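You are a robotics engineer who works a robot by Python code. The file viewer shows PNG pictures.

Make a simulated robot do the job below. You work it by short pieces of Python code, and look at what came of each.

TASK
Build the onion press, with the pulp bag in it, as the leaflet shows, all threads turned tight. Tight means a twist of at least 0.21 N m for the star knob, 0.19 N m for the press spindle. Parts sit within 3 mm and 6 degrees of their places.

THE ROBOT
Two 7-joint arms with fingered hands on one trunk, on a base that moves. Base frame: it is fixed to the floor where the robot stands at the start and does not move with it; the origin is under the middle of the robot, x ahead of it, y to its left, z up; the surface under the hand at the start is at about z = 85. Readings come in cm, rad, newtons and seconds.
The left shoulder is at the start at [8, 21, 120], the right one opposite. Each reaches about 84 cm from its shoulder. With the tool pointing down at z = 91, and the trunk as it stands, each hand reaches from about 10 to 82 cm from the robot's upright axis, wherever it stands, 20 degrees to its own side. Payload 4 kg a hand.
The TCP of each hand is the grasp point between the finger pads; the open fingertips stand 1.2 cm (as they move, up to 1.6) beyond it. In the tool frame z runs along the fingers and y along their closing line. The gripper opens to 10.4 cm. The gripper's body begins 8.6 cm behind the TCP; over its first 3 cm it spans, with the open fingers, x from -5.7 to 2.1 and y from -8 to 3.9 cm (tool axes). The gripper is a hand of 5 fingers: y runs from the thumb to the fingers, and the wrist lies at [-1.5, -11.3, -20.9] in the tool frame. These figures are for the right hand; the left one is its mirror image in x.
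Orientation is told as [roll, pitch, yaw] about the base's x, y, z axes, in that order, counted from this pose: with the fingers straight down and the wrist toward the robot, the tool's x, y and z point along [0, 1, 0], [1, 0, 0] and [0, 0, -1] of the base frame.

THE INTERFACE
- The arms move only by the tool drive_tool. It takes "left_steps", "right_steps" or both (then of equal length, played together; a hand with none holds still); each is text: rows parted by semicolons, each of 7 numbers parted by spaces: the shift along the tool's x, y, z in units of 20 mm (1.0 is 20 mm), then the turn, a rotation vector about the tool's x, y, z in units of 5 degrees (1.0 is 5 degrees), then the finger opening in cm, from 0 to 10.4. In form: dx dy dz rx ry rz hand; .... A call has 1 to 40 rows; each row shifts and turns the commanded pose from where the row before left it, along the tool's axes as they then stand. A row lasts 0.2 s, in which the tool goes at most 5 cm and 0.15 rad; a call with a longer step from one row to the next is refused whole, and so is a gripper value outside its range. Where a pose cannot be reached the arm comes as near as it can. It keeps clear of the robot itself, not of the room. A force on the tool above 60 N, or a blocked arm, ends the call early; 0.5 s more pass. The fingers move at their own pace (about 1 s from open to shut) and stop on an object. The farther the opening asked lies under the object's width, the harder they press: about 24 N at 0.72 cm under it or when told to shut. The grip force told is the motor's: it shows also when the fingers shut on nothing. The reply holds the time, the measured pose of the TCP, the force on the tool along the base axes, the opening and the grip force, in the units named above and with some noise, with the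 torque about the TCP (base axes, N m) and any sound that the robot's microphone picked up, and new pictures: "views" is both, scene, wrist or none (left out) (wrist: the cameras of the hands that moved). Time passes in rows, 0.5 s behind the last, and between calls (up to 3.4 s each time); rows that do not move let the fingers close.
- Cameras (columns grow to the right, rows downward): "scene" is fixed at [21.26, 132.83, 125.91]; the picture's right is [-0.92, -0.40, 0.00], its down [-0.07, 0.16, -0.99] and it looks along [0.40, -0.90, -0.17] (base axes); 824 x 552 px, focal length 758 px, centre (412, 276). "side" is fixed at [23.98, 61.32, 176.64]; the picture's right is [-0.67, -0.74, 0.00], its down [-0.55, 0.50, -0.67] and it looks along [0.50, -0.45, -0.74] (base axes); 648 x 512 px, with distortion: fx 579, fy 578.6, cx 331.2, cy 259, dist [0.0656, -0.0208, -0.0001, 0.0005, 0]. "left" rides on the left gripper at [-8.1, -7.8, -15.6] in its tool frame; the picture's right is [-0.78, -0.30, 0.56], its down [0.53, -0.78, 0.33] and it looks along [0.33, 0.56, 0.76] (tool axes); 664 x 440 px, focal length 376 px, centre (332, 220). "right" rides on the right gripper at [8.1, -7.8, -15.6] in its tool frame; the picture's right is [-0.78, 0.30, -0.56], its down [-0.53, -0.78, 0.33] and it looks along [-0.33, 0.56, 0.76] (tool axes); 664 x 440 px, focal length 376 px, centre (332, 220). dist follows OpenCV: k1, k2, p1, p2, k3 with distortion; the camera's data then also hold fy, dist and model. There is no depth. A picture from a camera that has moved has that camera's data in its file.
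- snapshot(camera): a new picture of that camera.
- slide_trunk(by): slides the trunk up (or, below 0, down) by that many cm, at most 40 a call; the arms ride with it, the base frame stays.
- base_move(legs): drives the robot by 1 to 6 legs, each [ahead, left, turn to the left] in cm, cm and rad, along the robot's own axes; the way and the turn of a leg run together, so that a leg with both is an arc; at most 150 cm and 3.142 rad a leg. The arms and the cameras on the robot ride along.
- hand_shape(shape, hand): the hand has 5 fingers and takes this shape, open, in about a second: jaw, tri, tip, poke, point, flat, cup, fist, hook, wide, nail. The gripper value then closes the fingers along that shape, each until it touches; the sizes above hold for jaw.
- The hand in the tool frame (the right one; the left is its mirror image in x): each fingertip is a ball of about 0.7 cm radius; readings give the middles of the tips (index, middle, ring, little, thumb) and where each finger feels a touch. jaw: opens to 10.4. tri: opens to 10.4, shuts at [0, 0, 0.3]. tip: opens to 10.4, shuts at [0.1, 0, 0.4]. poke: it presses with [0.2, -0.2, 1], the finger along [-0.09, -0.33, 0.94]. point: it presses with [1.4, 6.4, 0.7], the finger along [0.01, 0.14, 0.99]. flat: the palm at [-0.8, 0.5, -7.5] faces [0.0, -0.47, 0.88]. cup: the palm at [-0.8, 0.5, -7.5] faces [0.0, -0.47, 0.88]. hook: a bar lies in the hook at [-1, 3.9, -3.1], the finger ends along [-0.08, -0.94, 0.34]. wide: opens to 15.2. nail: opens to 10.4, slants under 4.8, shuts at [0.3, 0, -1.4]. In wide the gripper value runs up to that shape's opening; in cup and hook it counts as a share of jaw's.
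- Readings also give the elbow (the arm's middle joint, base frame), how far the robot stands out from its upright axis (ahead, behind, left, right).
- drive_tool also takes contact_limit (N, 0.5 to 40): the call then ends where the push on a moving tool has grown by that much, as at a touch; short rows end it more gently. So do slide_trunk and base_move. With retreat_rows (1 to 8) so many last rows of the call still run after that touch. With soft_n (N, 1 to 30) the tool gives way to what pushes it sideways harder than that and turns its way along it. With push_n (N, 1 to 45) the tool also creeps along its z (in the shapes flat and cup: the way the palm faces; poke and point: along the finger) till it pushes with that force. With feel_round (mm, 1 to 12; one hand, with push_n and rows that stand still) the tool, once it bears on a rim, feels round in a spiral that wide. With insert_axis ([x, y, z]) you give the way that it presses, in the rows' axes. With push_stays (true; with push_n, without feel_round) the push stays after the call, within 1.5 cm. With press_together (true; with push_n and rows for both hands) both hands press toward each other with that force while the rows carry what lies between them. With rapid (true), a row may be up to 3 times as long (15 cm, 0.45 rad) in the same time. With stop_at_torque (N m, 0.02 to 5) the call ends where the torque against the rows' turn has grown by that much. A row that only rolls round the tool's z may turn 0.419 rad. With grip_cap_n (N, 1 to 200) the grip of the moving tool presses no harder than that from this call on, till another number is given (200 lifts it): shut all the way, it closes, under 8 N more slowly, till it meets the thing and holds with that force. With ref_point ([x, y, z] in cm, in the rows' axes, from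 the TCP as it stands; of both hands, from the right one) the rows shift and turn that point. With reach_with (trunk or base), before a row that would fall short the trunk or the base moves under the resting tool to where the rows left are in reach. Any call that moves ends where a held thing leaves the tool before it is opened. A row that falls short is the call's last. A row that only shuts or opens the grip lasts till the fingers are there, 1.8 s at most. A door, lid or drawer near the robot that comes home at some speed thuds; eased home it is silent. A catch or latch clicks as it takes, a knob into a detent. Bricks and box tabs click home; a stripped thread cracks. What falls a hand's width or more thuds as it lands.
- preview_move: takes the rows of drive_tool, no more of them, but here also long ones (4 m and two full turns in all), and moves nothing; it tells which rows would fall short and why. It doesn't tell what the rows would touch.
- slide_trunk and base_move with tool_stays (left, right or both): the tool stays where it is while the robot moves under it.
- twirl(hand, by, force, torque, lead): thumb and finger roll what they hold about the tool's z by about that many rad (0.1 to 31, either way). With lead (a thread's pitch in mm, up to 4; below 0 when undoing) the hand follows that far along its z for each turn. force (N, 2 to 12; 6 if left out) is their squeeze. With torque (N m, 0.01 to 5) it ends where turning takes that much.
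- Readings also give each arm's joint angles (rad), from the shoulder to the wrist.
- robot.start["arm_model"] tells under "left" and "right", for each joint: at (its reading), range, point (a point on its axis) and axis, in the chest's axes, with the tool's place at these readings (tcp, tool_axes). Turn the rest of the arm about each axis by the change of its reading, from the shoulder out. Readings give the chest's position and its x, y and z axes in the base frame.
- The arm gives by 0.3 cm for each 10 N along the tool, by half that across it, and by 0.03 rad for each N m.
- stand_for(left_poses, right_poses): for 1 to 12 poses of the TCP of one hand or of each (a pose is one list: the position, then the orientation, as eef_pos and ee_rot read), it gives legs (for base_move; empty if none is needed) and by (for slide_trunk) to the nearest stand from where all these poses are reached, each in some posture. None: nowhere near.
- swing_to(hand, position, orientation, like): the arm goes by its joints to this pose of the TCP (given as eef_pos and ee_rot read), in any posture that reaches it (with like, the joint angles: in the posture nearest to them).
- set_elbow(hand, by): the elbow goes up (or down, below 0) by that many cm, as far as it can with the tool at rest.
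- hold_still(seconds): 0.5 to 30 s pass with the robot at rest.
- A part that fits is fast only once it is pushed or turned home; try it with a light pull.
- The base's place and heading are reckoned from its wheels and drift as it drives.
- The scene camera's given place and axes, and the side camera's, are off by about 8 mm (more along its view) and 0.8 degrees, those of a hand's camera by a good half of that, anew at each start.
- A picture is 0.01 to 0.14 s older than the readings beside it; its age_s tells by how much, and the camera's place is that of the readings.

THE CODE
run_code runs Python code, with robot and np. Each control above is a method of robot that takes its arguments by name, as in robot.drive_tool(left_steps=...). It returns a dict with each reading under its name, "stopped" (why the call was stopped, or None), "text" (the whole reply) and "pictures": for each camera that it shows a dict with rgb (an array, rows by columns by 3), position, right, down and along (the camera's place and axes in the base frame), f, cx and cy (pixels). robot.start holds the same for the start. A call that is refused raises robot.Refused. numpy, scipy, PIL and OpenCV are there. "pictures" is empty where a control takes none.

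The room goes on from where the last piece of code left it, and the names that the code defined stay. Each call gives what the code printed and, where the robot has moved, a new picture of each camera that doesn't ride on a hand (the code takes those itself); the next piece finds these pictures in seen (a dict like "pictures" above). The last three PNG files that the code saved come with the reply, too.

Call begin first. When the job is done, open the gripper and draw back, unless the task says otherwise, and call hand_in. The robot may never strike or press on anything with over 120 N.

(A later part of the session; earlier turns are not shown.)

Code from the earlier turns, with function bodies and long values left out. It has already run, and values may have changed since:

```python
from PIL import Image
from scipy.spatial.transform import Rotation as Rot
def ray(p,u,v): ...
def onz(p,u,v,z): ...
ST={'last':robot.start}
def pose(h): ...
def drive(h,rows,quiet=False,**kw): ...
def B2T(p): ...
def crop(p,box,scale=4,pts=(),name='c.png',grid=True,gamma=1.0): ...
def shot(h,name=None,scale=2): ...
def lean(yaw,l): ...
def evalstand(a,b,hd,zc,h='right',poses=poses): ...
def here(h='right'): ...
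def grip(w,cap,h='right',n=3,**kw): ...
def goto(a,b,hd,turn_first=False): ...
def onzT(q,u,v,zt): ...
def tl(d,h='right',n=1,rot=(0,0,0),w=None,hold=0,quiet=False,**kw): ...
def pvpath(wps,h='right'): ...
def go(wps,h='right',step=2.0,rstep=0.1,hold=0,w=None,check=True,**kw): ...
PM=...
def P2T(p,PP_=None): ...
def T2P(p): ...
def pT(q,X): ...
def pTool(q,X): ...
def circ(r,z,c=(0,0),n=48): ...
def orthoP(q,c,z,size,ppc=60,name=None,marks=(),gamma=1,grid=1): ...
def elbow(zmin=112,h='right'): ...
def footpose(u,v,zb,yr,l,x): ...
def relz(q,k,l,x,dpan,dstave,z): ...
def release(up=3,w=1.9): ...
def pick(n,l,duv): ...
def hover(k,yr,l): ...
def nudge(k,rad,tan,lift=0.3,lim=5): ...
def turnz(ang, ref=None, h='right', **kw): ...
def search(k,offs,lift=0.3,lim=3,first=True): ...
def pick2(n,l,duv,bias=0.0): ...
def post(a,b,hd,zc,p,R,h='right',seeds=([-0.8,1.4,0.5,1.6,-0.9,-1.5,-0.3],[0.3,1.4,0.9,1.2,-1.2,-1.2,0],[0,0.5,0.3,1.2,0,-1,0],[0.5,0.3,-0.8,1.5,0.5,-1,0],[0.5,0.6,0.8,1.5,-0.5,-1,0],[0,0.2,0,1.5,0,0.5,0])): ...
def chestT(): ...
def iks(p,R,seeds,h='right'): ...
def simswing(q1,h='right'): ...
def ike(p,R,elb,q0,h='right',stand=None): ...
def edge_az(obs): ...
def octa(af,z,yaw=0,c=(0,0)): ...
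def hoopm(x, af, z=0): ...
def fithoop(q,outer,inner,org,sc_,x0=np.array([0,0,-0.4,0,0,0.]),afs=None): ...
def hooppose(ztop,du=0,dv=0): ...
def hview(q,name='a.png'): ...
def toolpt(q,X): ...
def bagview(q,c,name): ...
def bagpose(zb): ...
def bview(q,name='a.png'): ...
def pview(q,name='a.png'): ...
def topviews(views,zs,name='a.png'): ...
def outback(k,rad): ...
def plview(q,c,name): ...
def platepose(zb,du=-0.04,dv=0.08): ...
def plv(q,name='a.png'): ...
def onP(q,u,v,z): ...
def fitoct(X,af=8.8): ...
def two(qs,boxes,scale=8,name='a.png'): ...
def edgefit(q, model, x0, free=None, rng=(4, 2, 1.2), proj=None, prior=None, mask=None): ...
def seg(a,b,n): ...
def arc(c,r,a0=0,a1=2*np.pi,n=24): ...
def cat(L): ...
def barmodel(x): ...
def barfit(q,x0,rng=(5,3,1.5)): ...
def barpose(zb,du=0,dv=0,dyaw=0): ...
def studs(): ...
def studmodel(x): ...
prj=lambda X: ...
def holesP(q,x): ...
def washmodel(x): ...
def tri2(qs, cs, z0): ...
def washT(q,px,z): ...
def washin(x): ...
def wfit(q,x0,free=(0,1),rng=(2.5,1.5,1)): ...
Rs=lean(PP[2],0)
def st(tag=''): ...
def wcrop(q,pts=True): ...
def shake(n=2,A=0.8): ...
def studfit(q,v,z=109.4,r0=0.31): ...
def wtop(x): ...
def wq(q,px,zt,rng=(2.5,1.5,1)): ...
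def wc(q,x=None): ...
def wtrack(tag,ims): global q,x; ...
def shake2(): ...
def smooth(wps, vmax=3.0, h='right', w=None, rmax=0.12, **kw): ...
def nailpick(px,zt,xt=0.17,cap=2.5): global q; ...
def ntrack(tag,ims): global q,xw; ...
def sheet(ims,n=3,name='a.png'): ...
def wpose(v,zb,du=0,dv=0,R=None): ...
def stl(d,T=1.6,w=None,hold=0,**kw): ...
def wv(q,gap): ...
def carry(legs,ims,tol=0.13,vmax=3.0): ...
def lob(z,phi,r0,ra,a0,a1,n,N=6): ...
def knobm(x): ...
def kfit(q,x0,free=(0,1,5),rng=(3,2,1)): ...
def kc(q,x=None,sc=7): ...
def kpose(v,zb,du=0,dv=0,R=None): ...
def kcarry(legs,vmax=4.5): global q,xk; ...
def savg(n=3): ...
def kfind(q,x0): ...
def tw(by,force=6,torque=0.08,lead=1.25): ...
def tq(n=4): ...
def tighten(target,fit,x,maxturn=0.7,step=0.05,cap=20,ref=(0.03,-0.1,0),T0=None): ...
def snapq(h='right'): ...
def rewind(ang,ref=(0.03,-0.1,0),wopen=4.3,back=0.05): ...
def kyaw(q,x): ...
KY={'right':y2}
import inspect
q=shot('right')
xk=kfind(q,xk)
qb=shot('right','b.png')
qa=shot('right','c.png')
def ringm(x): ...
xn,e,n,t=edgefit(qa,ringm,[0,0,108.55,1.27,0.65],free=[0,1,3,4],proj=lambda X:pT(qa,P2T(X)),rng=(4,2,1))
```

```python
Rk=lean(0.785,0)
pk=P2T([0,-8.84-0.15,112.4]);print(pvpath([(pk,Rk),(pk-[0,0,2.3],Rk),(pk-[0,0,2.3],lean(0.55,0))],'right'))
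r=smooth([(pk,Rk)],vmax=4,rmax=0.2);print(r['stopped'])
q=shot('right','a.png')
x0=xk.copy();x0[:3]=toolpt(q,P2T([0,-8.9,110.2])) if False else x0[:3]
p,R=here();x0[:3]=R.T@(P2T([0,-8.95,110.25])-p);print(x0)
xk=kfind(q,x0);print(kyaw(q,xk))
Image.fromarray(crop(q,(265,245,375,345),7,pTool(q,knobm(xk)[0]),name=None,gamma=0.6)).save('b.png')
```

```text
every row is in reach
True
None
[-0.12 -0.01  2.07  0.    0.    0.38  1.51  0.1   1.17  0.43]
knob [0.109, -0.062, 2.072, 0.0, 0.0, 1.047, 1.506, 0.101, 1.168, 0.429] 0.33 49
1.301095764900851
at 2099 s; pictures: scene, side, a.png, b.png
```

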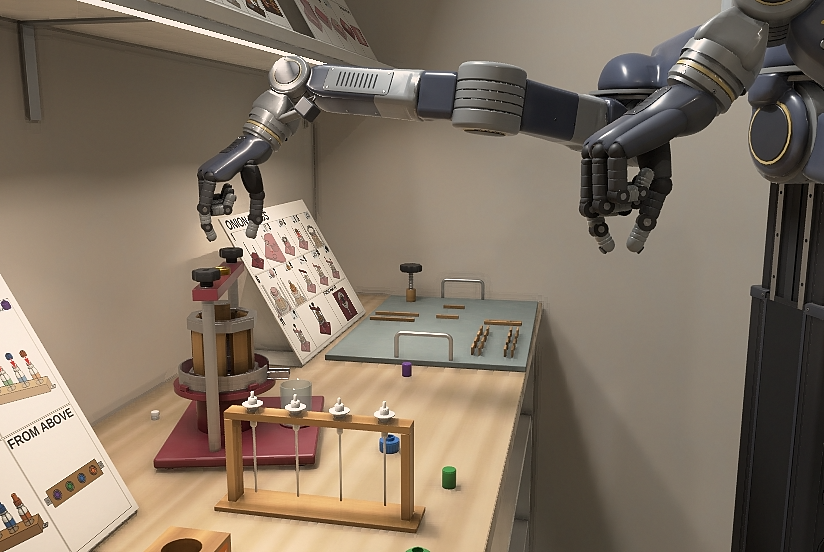

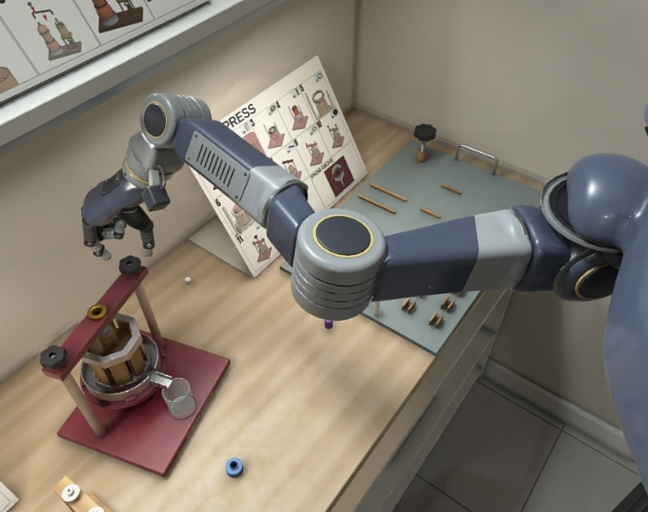

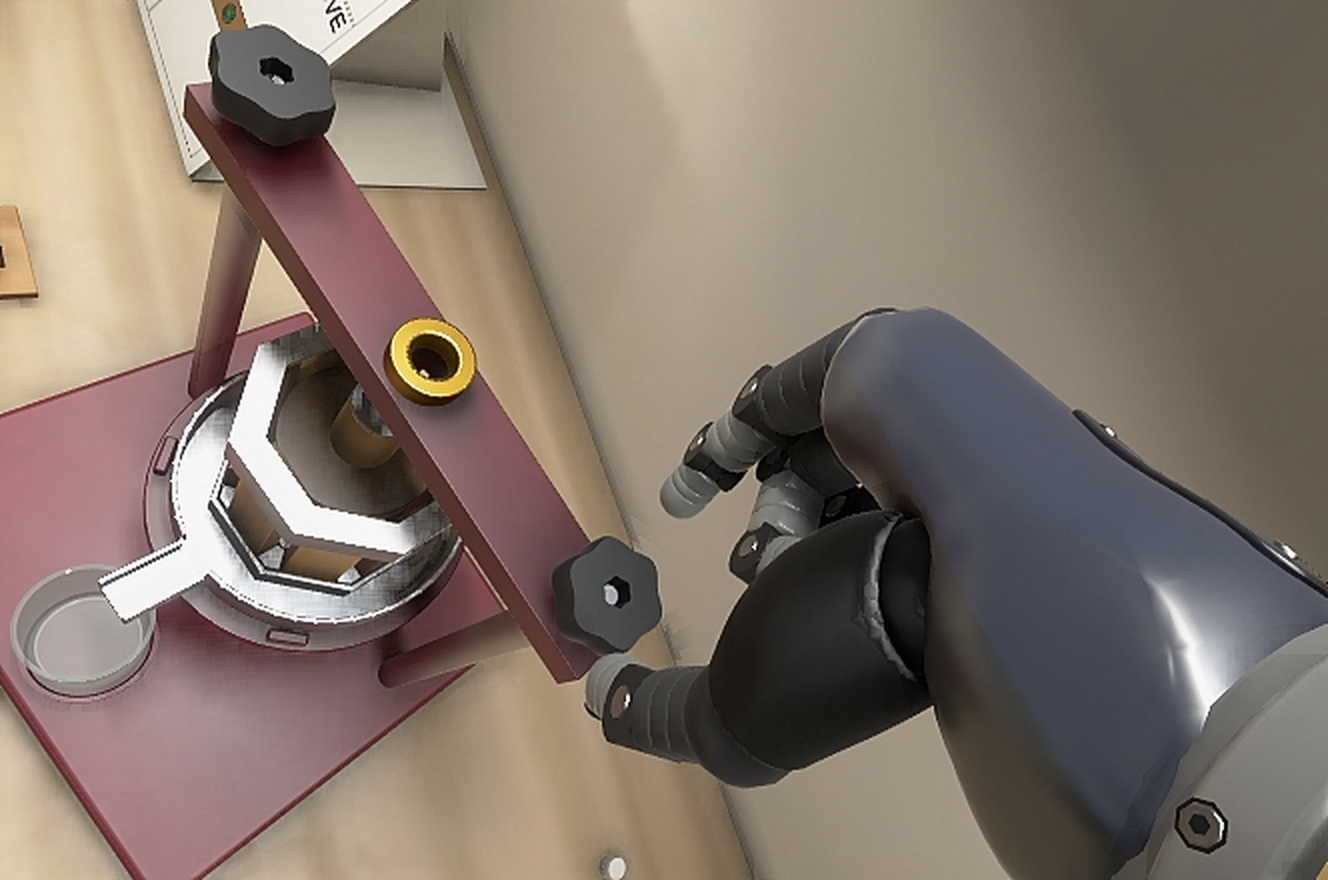

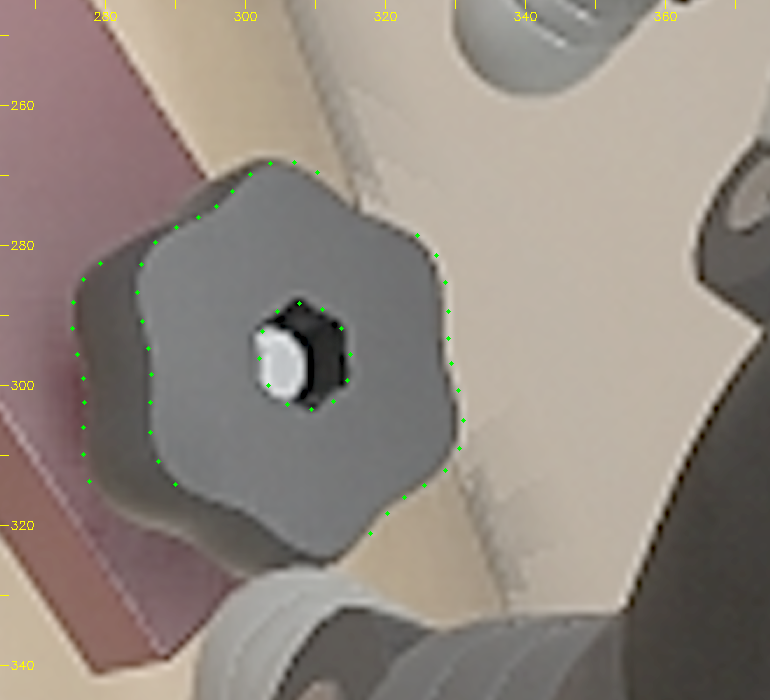

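```python
r=stl([0.05,0.04,2.3],1.6,hold=1,contact_limit=4);print(r['stopped'])
q=shot('right');xk[2]-=2.3;xk[:2]=[0.06,-0.1];xk[5]-=1.047;xk=kfit(q,xk)
d=[xk[0]-0.06,xk[1]+0.1,0]
if np.hypot(d[0],d[1])>0.06: tl(d,hold=2,quiet=True);q=shot('right');xk=kfit(q,xk)
T0,F0=tq(6);print(T0,F0)
xk,q,log=tighten(0.27,kfit,xk,maxturn=0.15,step=0.05,T0=T0)
T,F=tq(5);print(T-T0,F)
```

```text
None
knob [0.104, -0.178, -0.228, 0.0, 0.0, -0.001, 1.506, 0.101, 1.168, 0.429] 0.34 47
knob [0.091, -0.101, -0.228, 0.0, 0.0, -0.005, 1.506, 0.101, 1.168, 0.429] 0.41 50
[ 0.01 -0.   -0.01] [ 0.16 -0.17 -0.03]
knob [0.063, -0.133, -0.228, 0.0, 0.0, 0.003, 1.506, 0.101, 1.168, 0.429] 0.33 50
grip tips [0.01, 1.86, 0.43] [-0.02, -1.88, 0.36] touch ([0.05, 1.52, 0.42], [0.09, -1.43, 0.33]) w 2.11 g 19.8
T [-0.047, -0.005, -0.013] F [ 0.46  1.52 -0.04]
hand 0.05 knob 0.007 twist 0.044 F [-0.1  2.8  0. ] xy [ 0.02 -0.09] g 20.0 []
hand 0.10 knob 0.006 twist 0.124 F [0.3 2.4 0.1] xy [ 0.05 -0.11] g 19.7 []
hand 0.15 knob 0.024 twist 0.208 F [0.9 1.1 0. ] xy [ 0.11 -0.13] g 20.2 []
[-0.05  0.01 -0.25] [ 0.17  1.19 -0.06]
at 2119 s; pictures: scene, side
```

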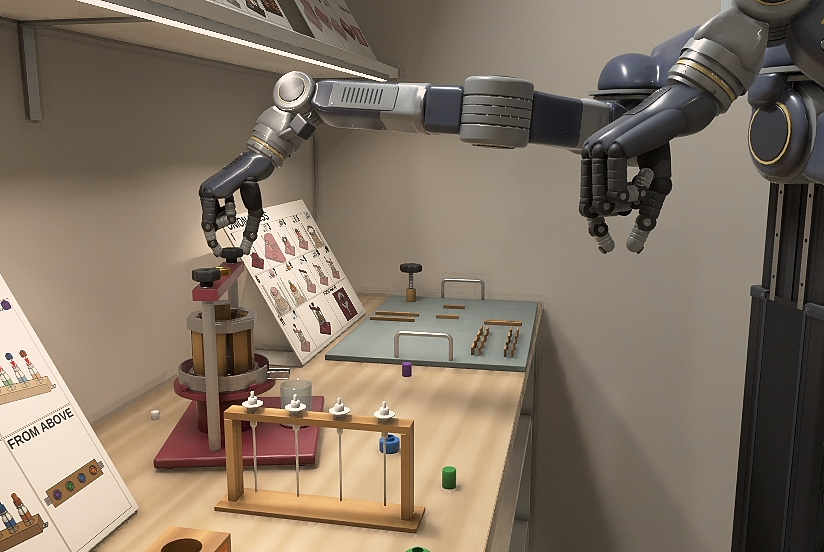

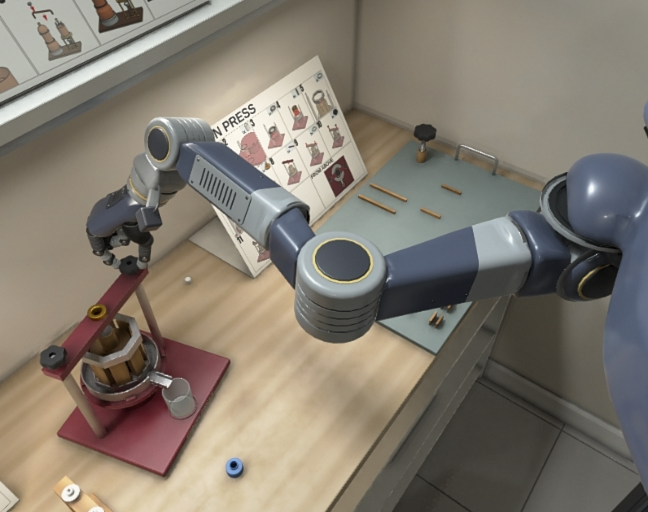

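```python
tl([0,0,0],n=2,rot=(0,0,-0.12),ref_point=[0.03,-0.1,0],quiet=True)
grip(0,6,n=2,quiet=True)
drive('right',[[0,0,0,0,0,0,w] for w in (3.1,3.7,4.3,4.3,4.3)],quiet=True)
q=shot('right');xk=kfit(q,xk);print(kyaw(q,xk)%1.0472,KY['right']%1.0472)
stl([0,0,-2.6],1.2,hold=1)
r=smooth([(P2T([-6,-10,113]),lean(0.3,0))],vmax=5,rmax=0.25);print(r['stopped'])
print(here()[0])
for yaw in (0,-0.3,-0.6,-0.9):
    for z in (105,99,93.8):
        print(yaw,z,end=' ');pvpath([(np.array([80,-20,112.]),lean(yaw/2,0)),(np.array([86.6,-52.05,106]),lean(yaw,0)),(np.array([86.6,-52.05,z]),lean(yaw,0))],'right')
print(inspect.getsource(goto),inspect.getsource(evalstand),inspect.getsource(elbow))
```

```text
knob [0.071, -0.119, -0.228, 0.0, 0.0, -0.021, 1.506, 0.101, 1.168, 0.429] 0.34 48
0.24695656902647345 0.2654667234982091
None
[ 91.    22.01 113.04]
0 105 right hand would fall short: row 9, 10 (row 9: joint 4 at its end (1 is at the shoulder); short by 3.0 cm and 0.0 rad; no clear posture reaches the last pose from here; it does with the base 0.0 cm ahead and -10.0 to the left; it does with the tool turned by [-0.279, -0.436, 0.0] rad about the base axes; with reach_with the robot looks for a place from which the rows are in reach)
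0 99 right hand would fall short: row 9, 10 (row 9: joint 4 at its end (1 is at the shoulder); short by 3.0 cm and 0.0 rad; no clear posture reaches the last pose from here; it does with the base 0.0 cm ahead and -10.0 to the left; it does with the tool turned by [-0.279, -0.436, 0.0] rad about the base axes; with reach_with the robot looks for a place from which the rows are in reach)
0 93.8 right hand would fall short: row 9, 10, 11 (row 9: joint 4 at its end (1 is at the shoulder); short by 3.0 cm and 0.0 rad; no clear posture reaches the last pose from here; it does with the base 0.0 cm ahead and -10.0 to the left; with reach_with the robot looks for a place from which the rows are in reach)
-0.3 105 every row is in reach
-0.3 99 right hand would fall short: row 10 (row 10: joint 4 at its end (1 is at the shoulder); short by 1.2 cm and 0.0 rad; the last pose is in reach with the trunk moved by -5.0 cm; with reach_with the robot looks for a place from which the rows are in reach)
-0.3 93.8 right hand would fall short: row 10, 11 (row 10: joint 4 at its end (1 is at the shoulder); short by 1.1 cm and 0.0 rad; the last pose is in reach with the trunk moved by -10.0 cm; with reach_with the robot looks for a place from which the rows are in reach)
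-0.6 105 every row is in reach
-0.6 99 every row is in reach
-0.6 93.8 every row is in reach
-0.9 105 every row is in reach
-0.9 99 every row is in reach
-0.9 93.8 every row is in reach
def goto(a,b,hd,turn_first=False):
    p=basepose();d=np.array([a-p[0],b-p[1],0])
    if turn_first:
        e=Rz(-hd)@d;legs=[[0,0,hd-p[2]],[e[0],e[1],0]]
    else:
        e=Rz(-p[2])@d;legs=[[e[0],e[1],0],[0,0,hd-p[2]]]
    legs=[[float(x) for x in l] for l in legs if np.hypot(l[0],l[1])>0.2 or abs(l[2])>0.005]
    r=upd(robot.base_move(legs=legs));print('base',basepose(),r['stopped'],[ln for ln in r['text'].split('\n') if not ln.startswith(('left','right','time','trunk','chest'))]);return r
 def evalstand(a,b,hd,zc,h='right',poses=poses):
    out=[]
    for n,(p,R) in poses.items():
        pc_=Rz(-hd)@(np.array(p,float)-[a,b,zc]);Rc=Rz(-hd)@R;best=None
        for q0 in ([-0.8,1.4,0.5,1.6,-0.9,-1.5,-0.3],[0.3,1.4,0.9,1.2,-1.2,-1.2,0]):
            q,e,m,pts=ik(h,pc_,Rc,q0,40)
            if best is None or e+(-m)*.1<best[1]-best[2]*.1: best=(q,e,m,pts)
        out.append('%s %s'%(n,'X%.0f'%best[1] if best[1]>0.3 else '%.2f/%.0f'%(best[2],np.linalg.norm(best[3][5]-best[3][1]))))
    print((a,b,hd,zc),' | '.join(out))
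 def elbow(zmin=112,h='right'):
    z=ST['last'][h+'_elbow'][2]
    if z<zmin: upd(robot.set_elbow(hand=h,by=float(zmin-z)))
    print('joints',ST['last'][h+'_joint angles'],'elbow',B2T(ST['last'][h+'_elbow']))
at 2129 s; pictures: scene, side
```

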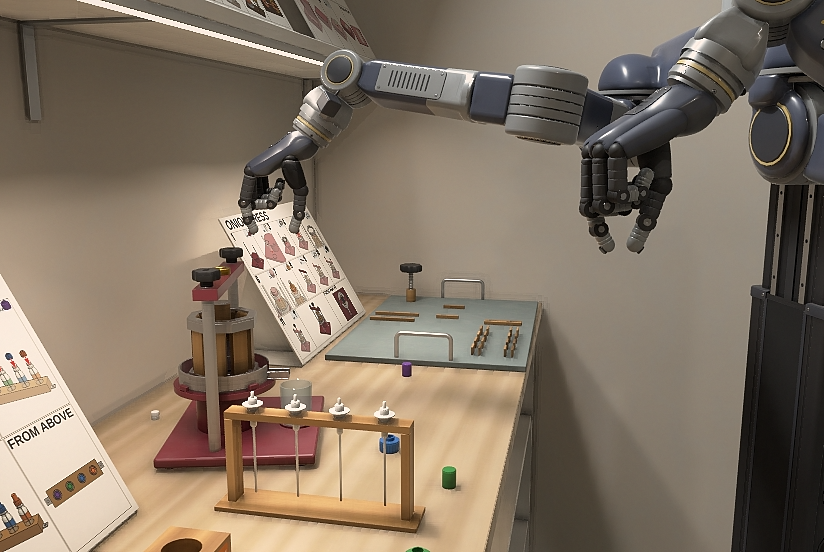

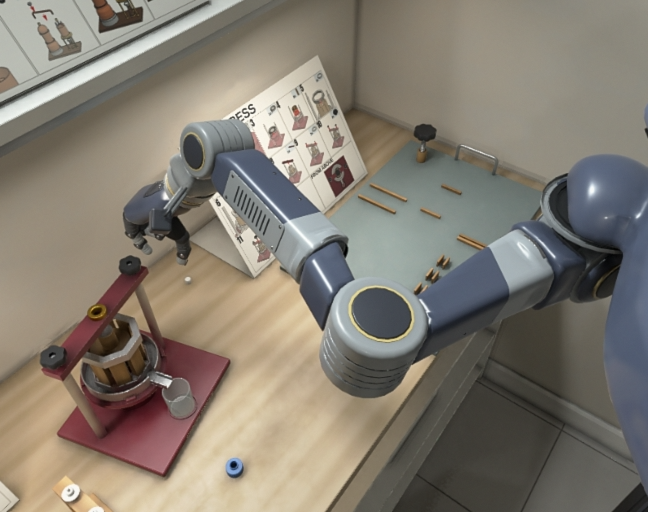

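```python
Rp=lean(-0.7,0)
go([(np.array([80,0,112.]),lean(0,0)),(np.array([78,-25,110.]),lean(-0.45,0)),(np.array([81,-50,103.]),Rp)],step=2.5,hold=2,w=6.5,quiet=True)
print(ST['last']['stopped'],here()[0]);elbow(105)
q1=shot('right','a.png')
go([(np.array([86.6,-52.05,100.]),Rp)],step=1.2,hold=2,quiet=True)
q2=shot('right','b.png')
```

```text
every row is in reach
None [ 80.93 -49.8  103.2 ]
joints [0.904, 1.555, 1.613, 0.881, -1.134, -1.045, -0.815] elbow [ 67.5  -13.71 125.37]
every row is in reach
at 2139 s; pictures: scene, side, a.png, b.png
```

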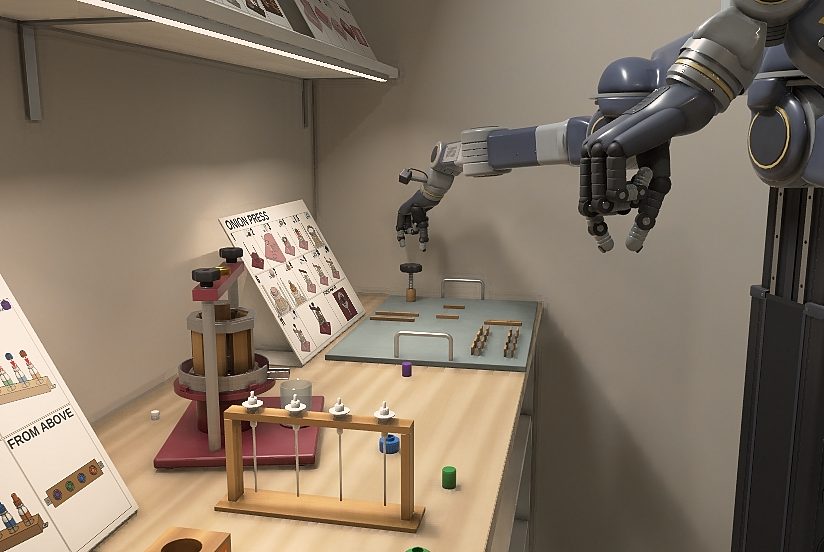

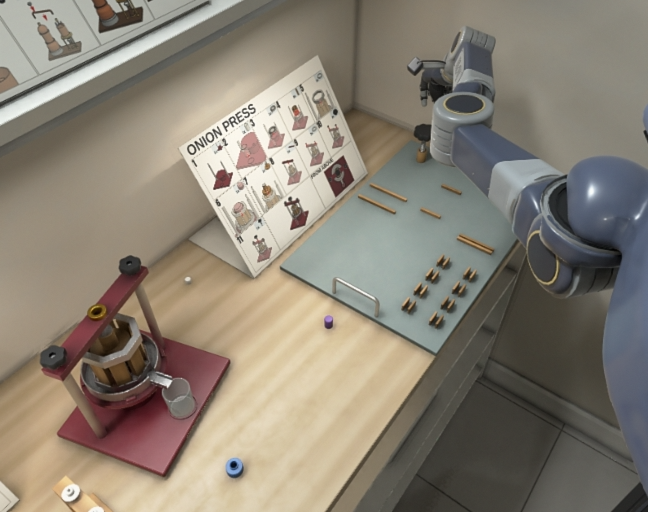

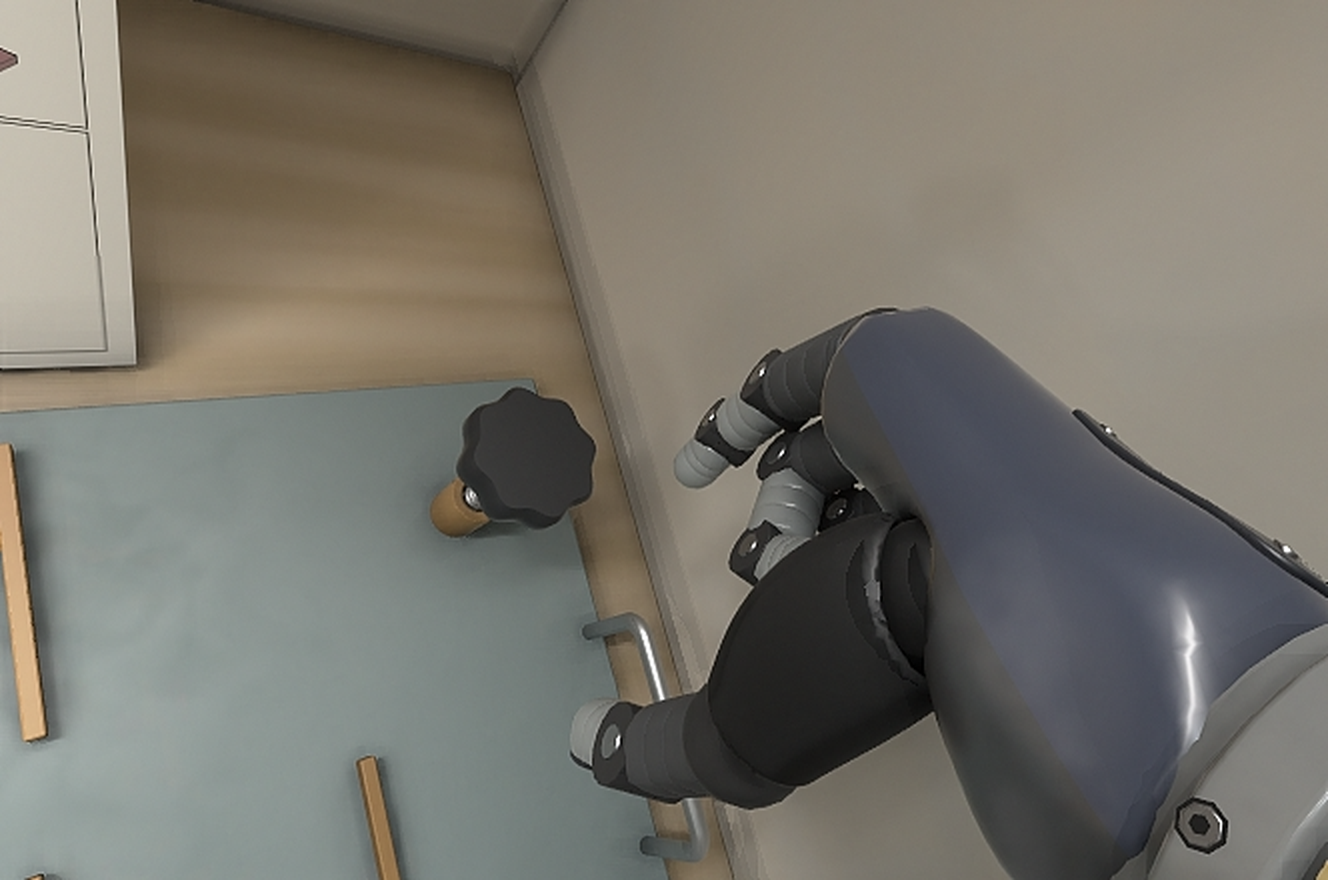

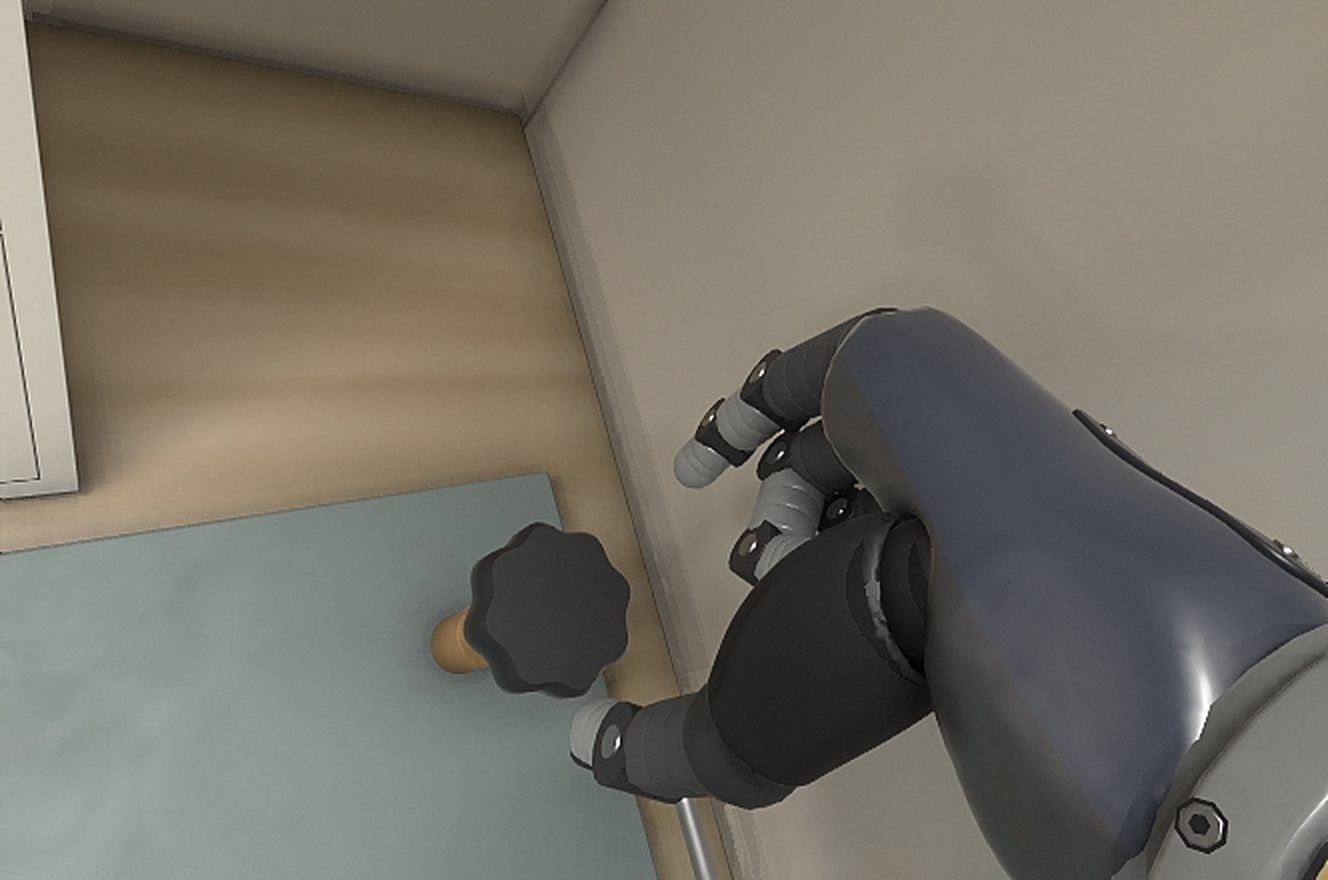

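```python
def spm(x):
    # tool frame: top centre, tilt, phi, r0, ra, thickness
    P,Tn=cat([lob(0,x[5],x[6],x[7],0,2*np.pi*63/64,64,N=8)])
    Rm=Rot.from_rotvec([x[3],x[4],0]).as_matrix();return P@Rm.T+x[:3],Tn@Rm.T
def spT(x):
    return lob(x[2],x[3],x[4],x[5],0,2*np.pi*63/64,64,N=8)[0]+[x[0],x[1],0],lob(x[2],x[3],x[4],x[5],0,2*np.pi*63/64,64,N=8)[1]
res=[];ims=[]
for qq,c in ((q1,(265,225)),(q2,(279,304))):
    c0=onzT(qq,c[0],c[1],94.45);best=None
    for ph in np.arange(0,0.785,0.1):
        x,e,n,t=edgefit(qq,spT,[c0[0],c0[1],94.45,ph,2.35,0.12],free=[0,1,3,4,5],proj=lambda X:pT(qq,X),rng=(4,2,1.2))
        sc=n/(0.15+e)
        if best is None or sc>best[0]: best=(sc,x,e,n)
    print(best);res.append(best[1]);ims.append(crop(qq,(c[0]-60,c[1]-50,c[0]+50,c[1]+50),6,pT(qq,spT(best[1])[0]),name=None,gamma=0.5))
print(tri2((q1,q2),[r_[:2] for r_ in res],94.45))
Image.fromarray(np.hstack(ims)).save('a.png')
s=savg();crop(s,(385,250,440,310),14,name='b.png',gamma=0.8)
```

```text
(np.float64(nan), array([-17.39,  54.86,  94.45,   0.  ,   2.35,   0.12]), np.float64(nan), 0)
(np.float64(nan), array([-33.05,  33.06,  94.45,   0.  ,   2.35,   0.12]), np.float64(nan), 0)
[ 73.84 -32.41 115.94]
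at 2139 s; pictures: a.png, b.png
```

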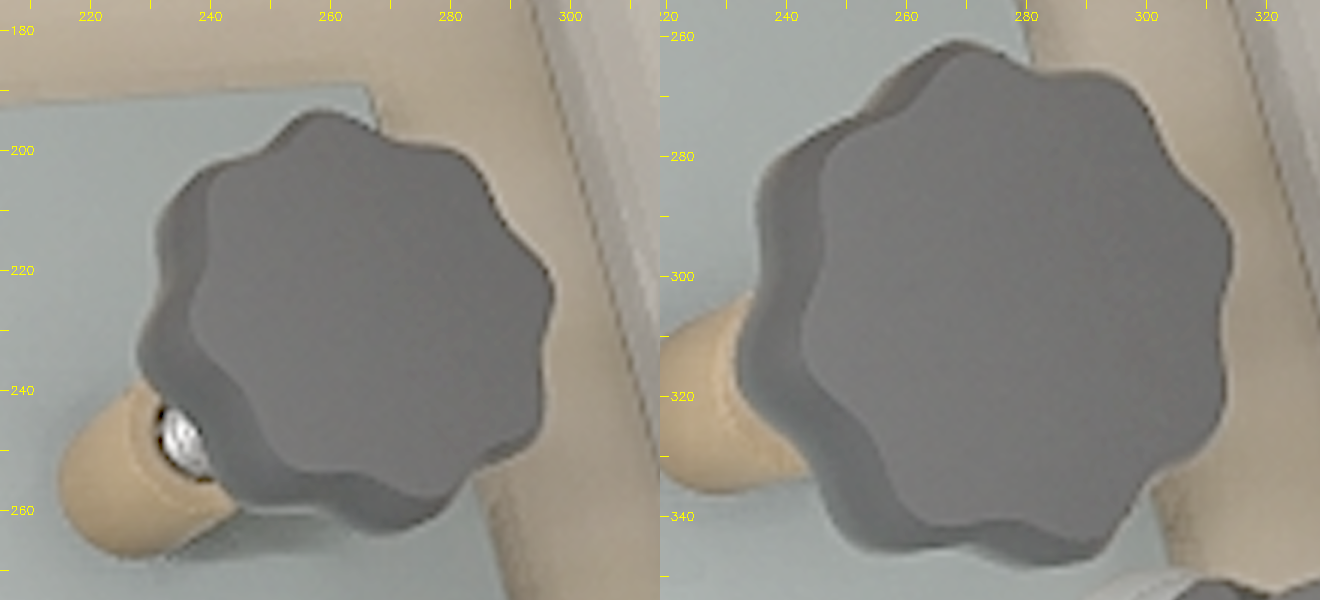

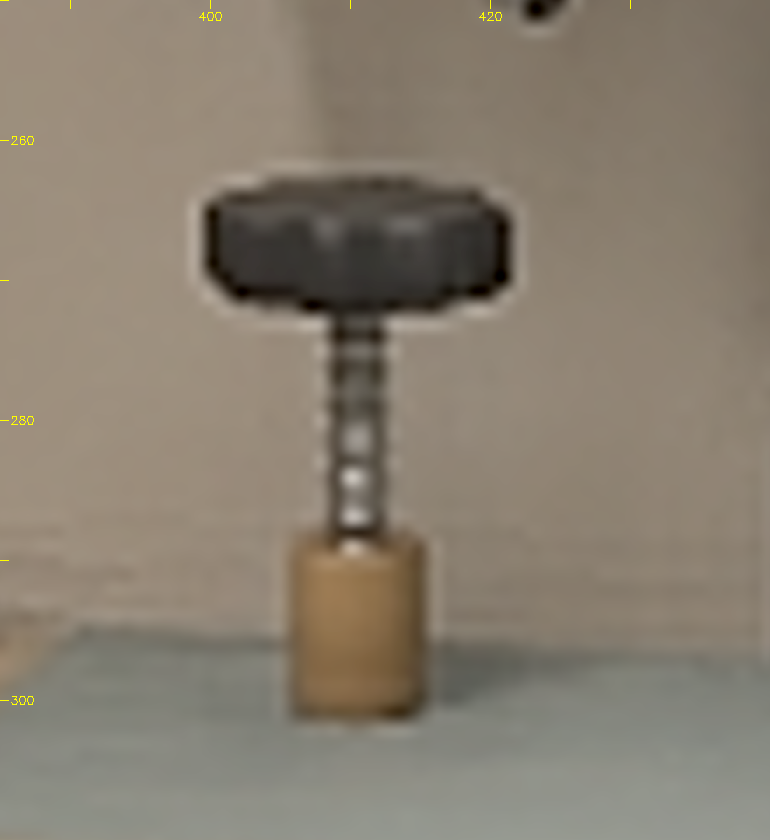

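```python
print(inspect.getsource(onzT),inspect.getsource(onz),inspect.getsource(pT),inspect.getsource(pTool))
def onT(q,u,v,z):
    o,d=ray(q,u,v);oT=B2T(o);dT=B2T(o+d)-oT;return oT+dT*(z-oT[2])/dT[2]
res=[];ims=[]
for qq,c in ((q1,(267,225)),(q2,(279,303))):
    c0=onT(qq,c[0],c[1],94.45);best=None
    for ph in np.arange(0,0.785,0.1):
        x,e,n,t=edgefit(qq,spT,[c0[0],c0[1],94.45,ph,2.35,0.12],free=[0,1,3,4,5],proj=lambda X:pT(qq,X),rng=(3,2,1.2))
        sc=n/(0.15+e)
        if best is None or sc>best[0]: best=(sc,x,e,n)
    print(best);res.append(best[1]);ims.append(crop(qq,(c[0]-60,c[1]-50,c[0]+50,c[1]+50),6,pT(qq,spT(best[1])[0]),name=None,gamma=0.5))
print(tri2((q1,q2),[r_[:2] for r_ in res],94.45))
Image.fromarray(np.hstack(ims)).save('a.png')
```

```text
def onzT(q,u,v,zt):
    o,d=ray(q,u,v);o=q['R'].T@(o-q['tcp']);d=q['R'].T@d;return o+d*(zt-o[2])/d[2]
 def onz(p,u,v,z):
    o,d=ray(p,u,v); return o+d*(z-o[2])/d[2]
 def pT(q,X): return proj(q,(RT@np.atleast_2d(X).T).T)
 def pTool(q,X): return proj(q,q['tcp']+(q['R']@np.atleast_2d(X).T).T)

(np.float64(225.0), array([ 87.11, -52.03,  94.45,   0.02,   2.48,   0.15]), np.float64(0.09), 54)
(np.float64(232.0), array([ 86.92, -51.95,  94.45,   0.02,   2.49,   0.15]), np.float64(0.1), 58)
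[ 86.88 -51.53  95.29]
at 2139 s; pictures: a.png
```

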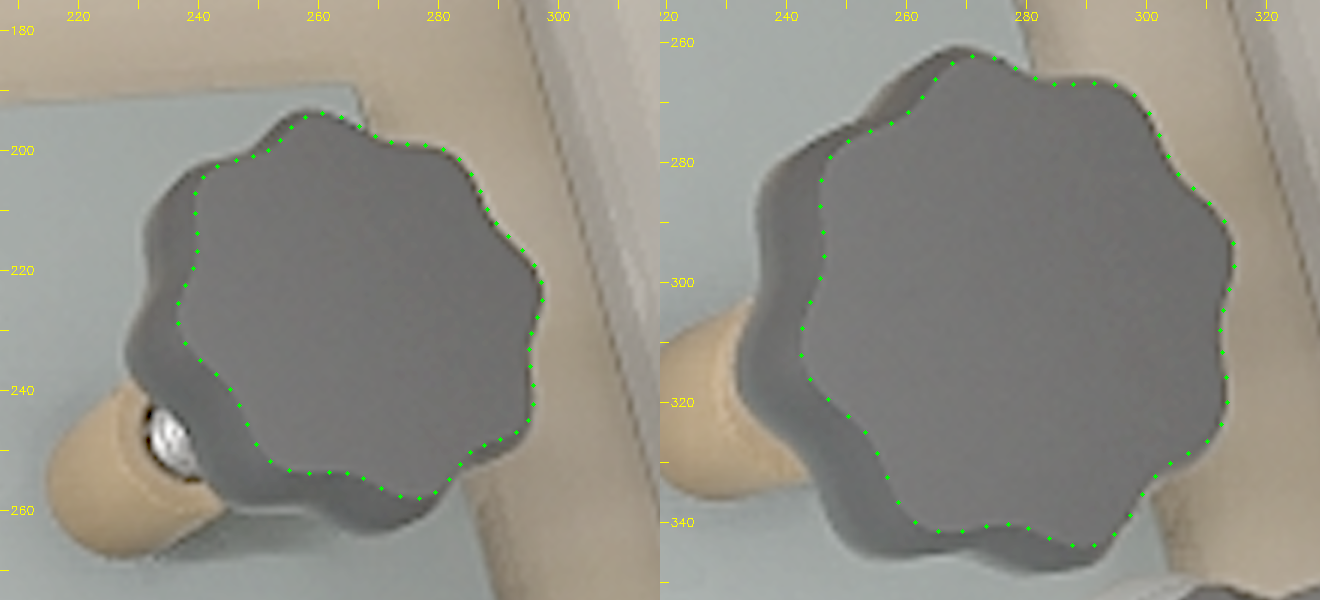

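```python
Rp=lean(-1.158,0)
pS=np.array([86.87,-51.85,94.7])
ok=pvpath([(pS+[0,0,4],Rp),(pS+[0,0,-0.4],Rp),(pS+[0,0,8],Rp)],'right')
if ok:
    go([(pS+[0,0,4.5],Rp)],step=1,rstep=0.07,hold=2,quiet=True);q3=shot('right')
    go([(pS+[0,0,2.2],Rp)],step=0.6,hold=2,quiet=True);q4=shot('right','b.png');elbow(105)
    out=[]
    for qq in (q3,q4):
        x,e,n,t=edgefit(qq,spT,[86.87,-51.85,94.7,0.02,2.46,0.15],free=[0,1,3,4,5],proj=lambda X:pT(qq,X),rng=(5,3,2,1.2));print(x,e,n);out.append(x)
    c=pT(q4,out[1][:3])[0];crop(q4,(c[0]-70,c[1]-60,c[0]+60,c[1]+60),6,pT(q4,spT(out[1])[0]),name='a.png',gamma=0.5)
    st('x')
```

```text
every row is in reach
every row is in reach
every row is in reach
joints [1.0, 1.384, 1.326, 0.393, -1.419, -0.857, 0.244] elbow [ 65.78 -15.94 119.95]
[ 86.82 -51.85  94.7    0.01   2.46   0.15] 0.09 50
[ 86.85 -51.97  94.7    0.01   2.48   0.15] 0.11 44
x tips [-0.1, 3.9, 0.43] [0.08, -4.09, 0.35] touch None w 6.46 g 0.0
at 2143 s; pictures: scene, side, b.png, a.png
```

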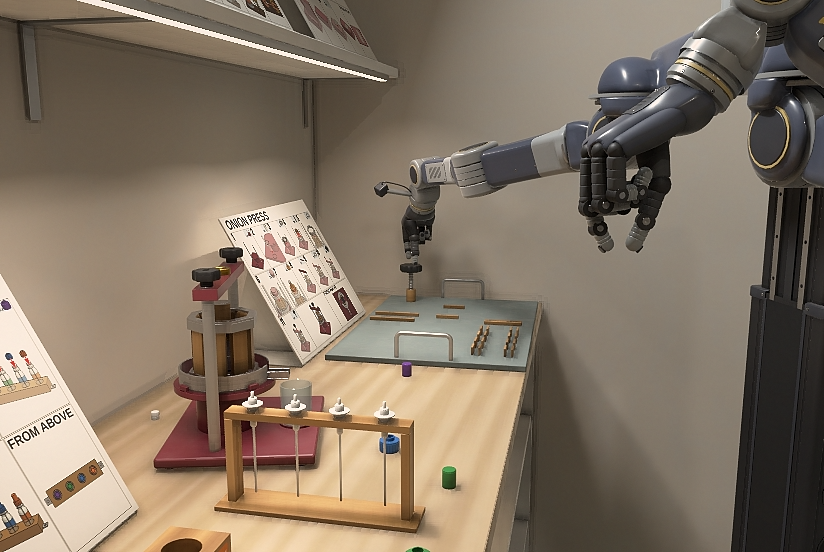

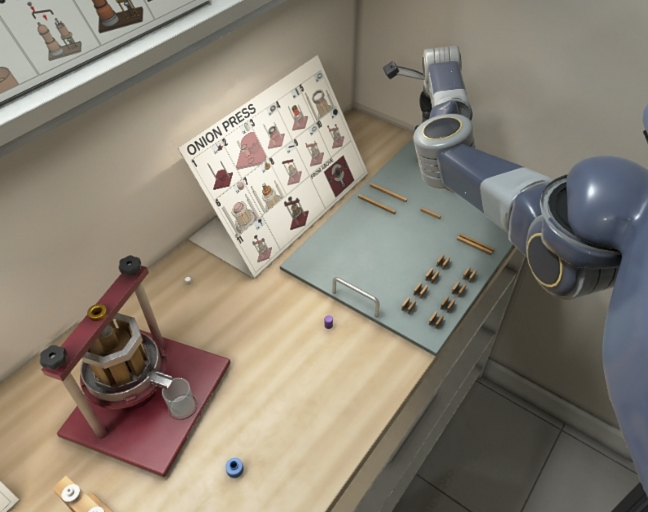

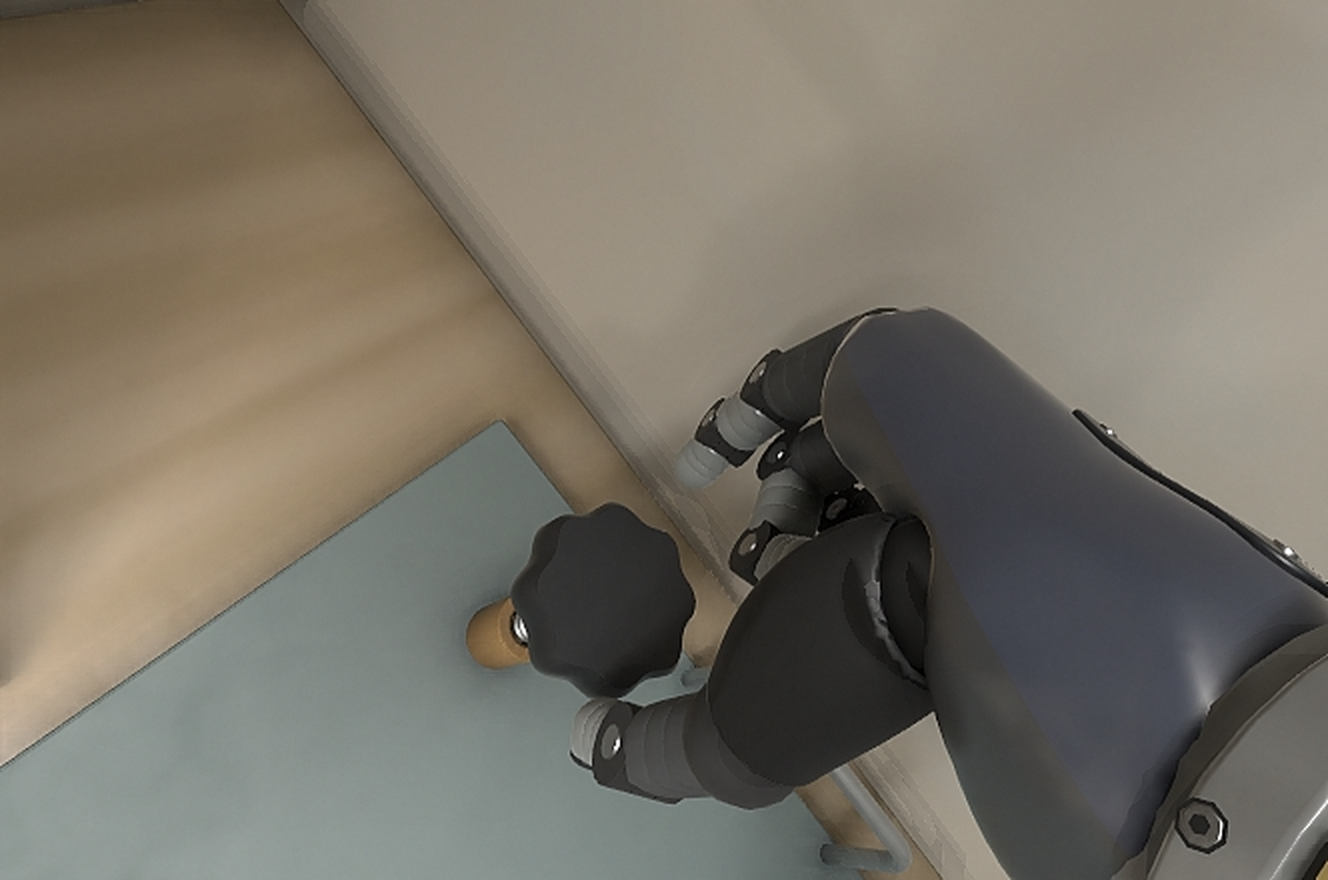

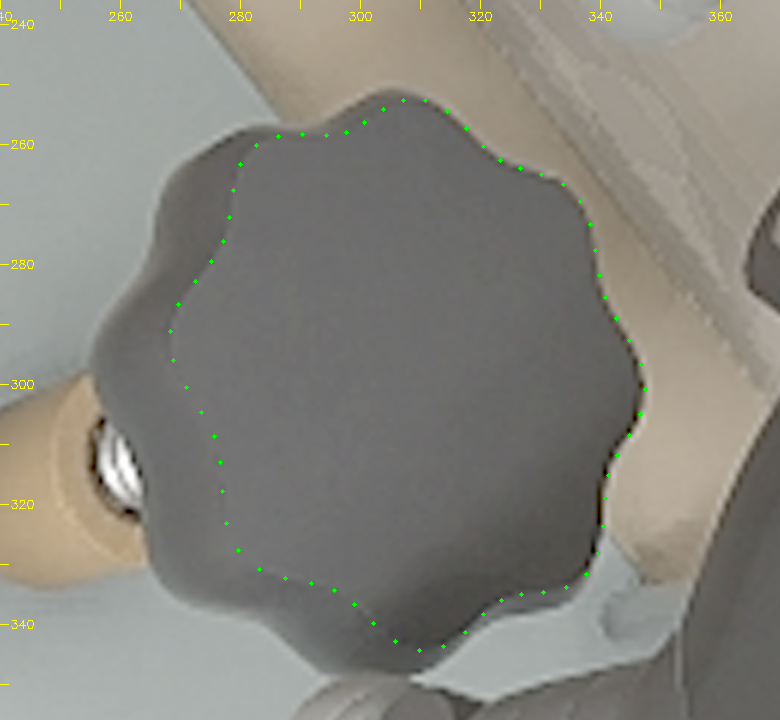

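```python
for qq in (q1,q2,q3,q4):
    x,e,n,t=edgefit(qq,spT,[86.92,-51.69,95.05,0.02,2.42,0.15],free=[0,1,3,4,5],proj=lambda X:pT(qq,X),rng=(3,2,1.2));print(x.round(3).tolist(),e,n)
p,R=here();tgt=np.array([86.92,-51.72,94.68])-R@[0,-0.1,0]
d=R.T@(tgt-p);print(d)
tl([d[0],d[1],0],hold=1,quiet=True)
r=stl([0,0,d[2]],1.6,hold=1,contact_limit=3);print(r['stopped'])
q=shot('right','b.png')
def sfit(q,x0,free=(0,1,2,5),rng=(3,2,1)):
    x,e,n,t=edgefit(q,spm,x0,free=list(free),rng=rng);print('spindle',x.round(3).tolist(),e,n);return x
xs=sfit(q,[0,-0.1,-0.37,0,0,0.393,2.42,0.15],free=(0,1,5))
xs2=sfit(q,xs)
def sc_(q,x,name='a.png',extra=None):
    pts=pTool(q,spm(x)[0])
    if extra is not None: pts=np.vstack([pts,pTool(q,extra)])
    return crop(q,(225,225,385,355),6,pts,name=name,gamma=0.5)
sc_(q,xs);st('x');print(here()[0])
```

```text
[86.949, -51.704, 95.05, 0.02, 2.425, 0.142] 0.11 55
[86.892, -51.625, 95.05, 0.019, 2.424, 0.143] 0.12 58
[86.897, -51.671, 95.05, 0.015, 2.422, 0.146] 0.1 50
[86.936, -51.76, 95.05, 0.015, 2.428, 0.149] 0.09 44
[ 0.06 -0.02  2.31]
None
spindle [0.018, -0.067, -0.37, 0.0, 0.0, 0.396, 2.42, 0.15] 0.27 43
spindle [0.085, -0.135, -0.515, 0.0, 0.0, 0.387, 2.42, 0.15] 0.2 42
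x tips [-0.1, 3.9, 0.43] [0.08, -4.09, 0.35] touch None w 6.46 g 0.1
[ 86.87 -51.94  94.69]
at 2146 s; pictures: scene, side, b.png, a.png
```

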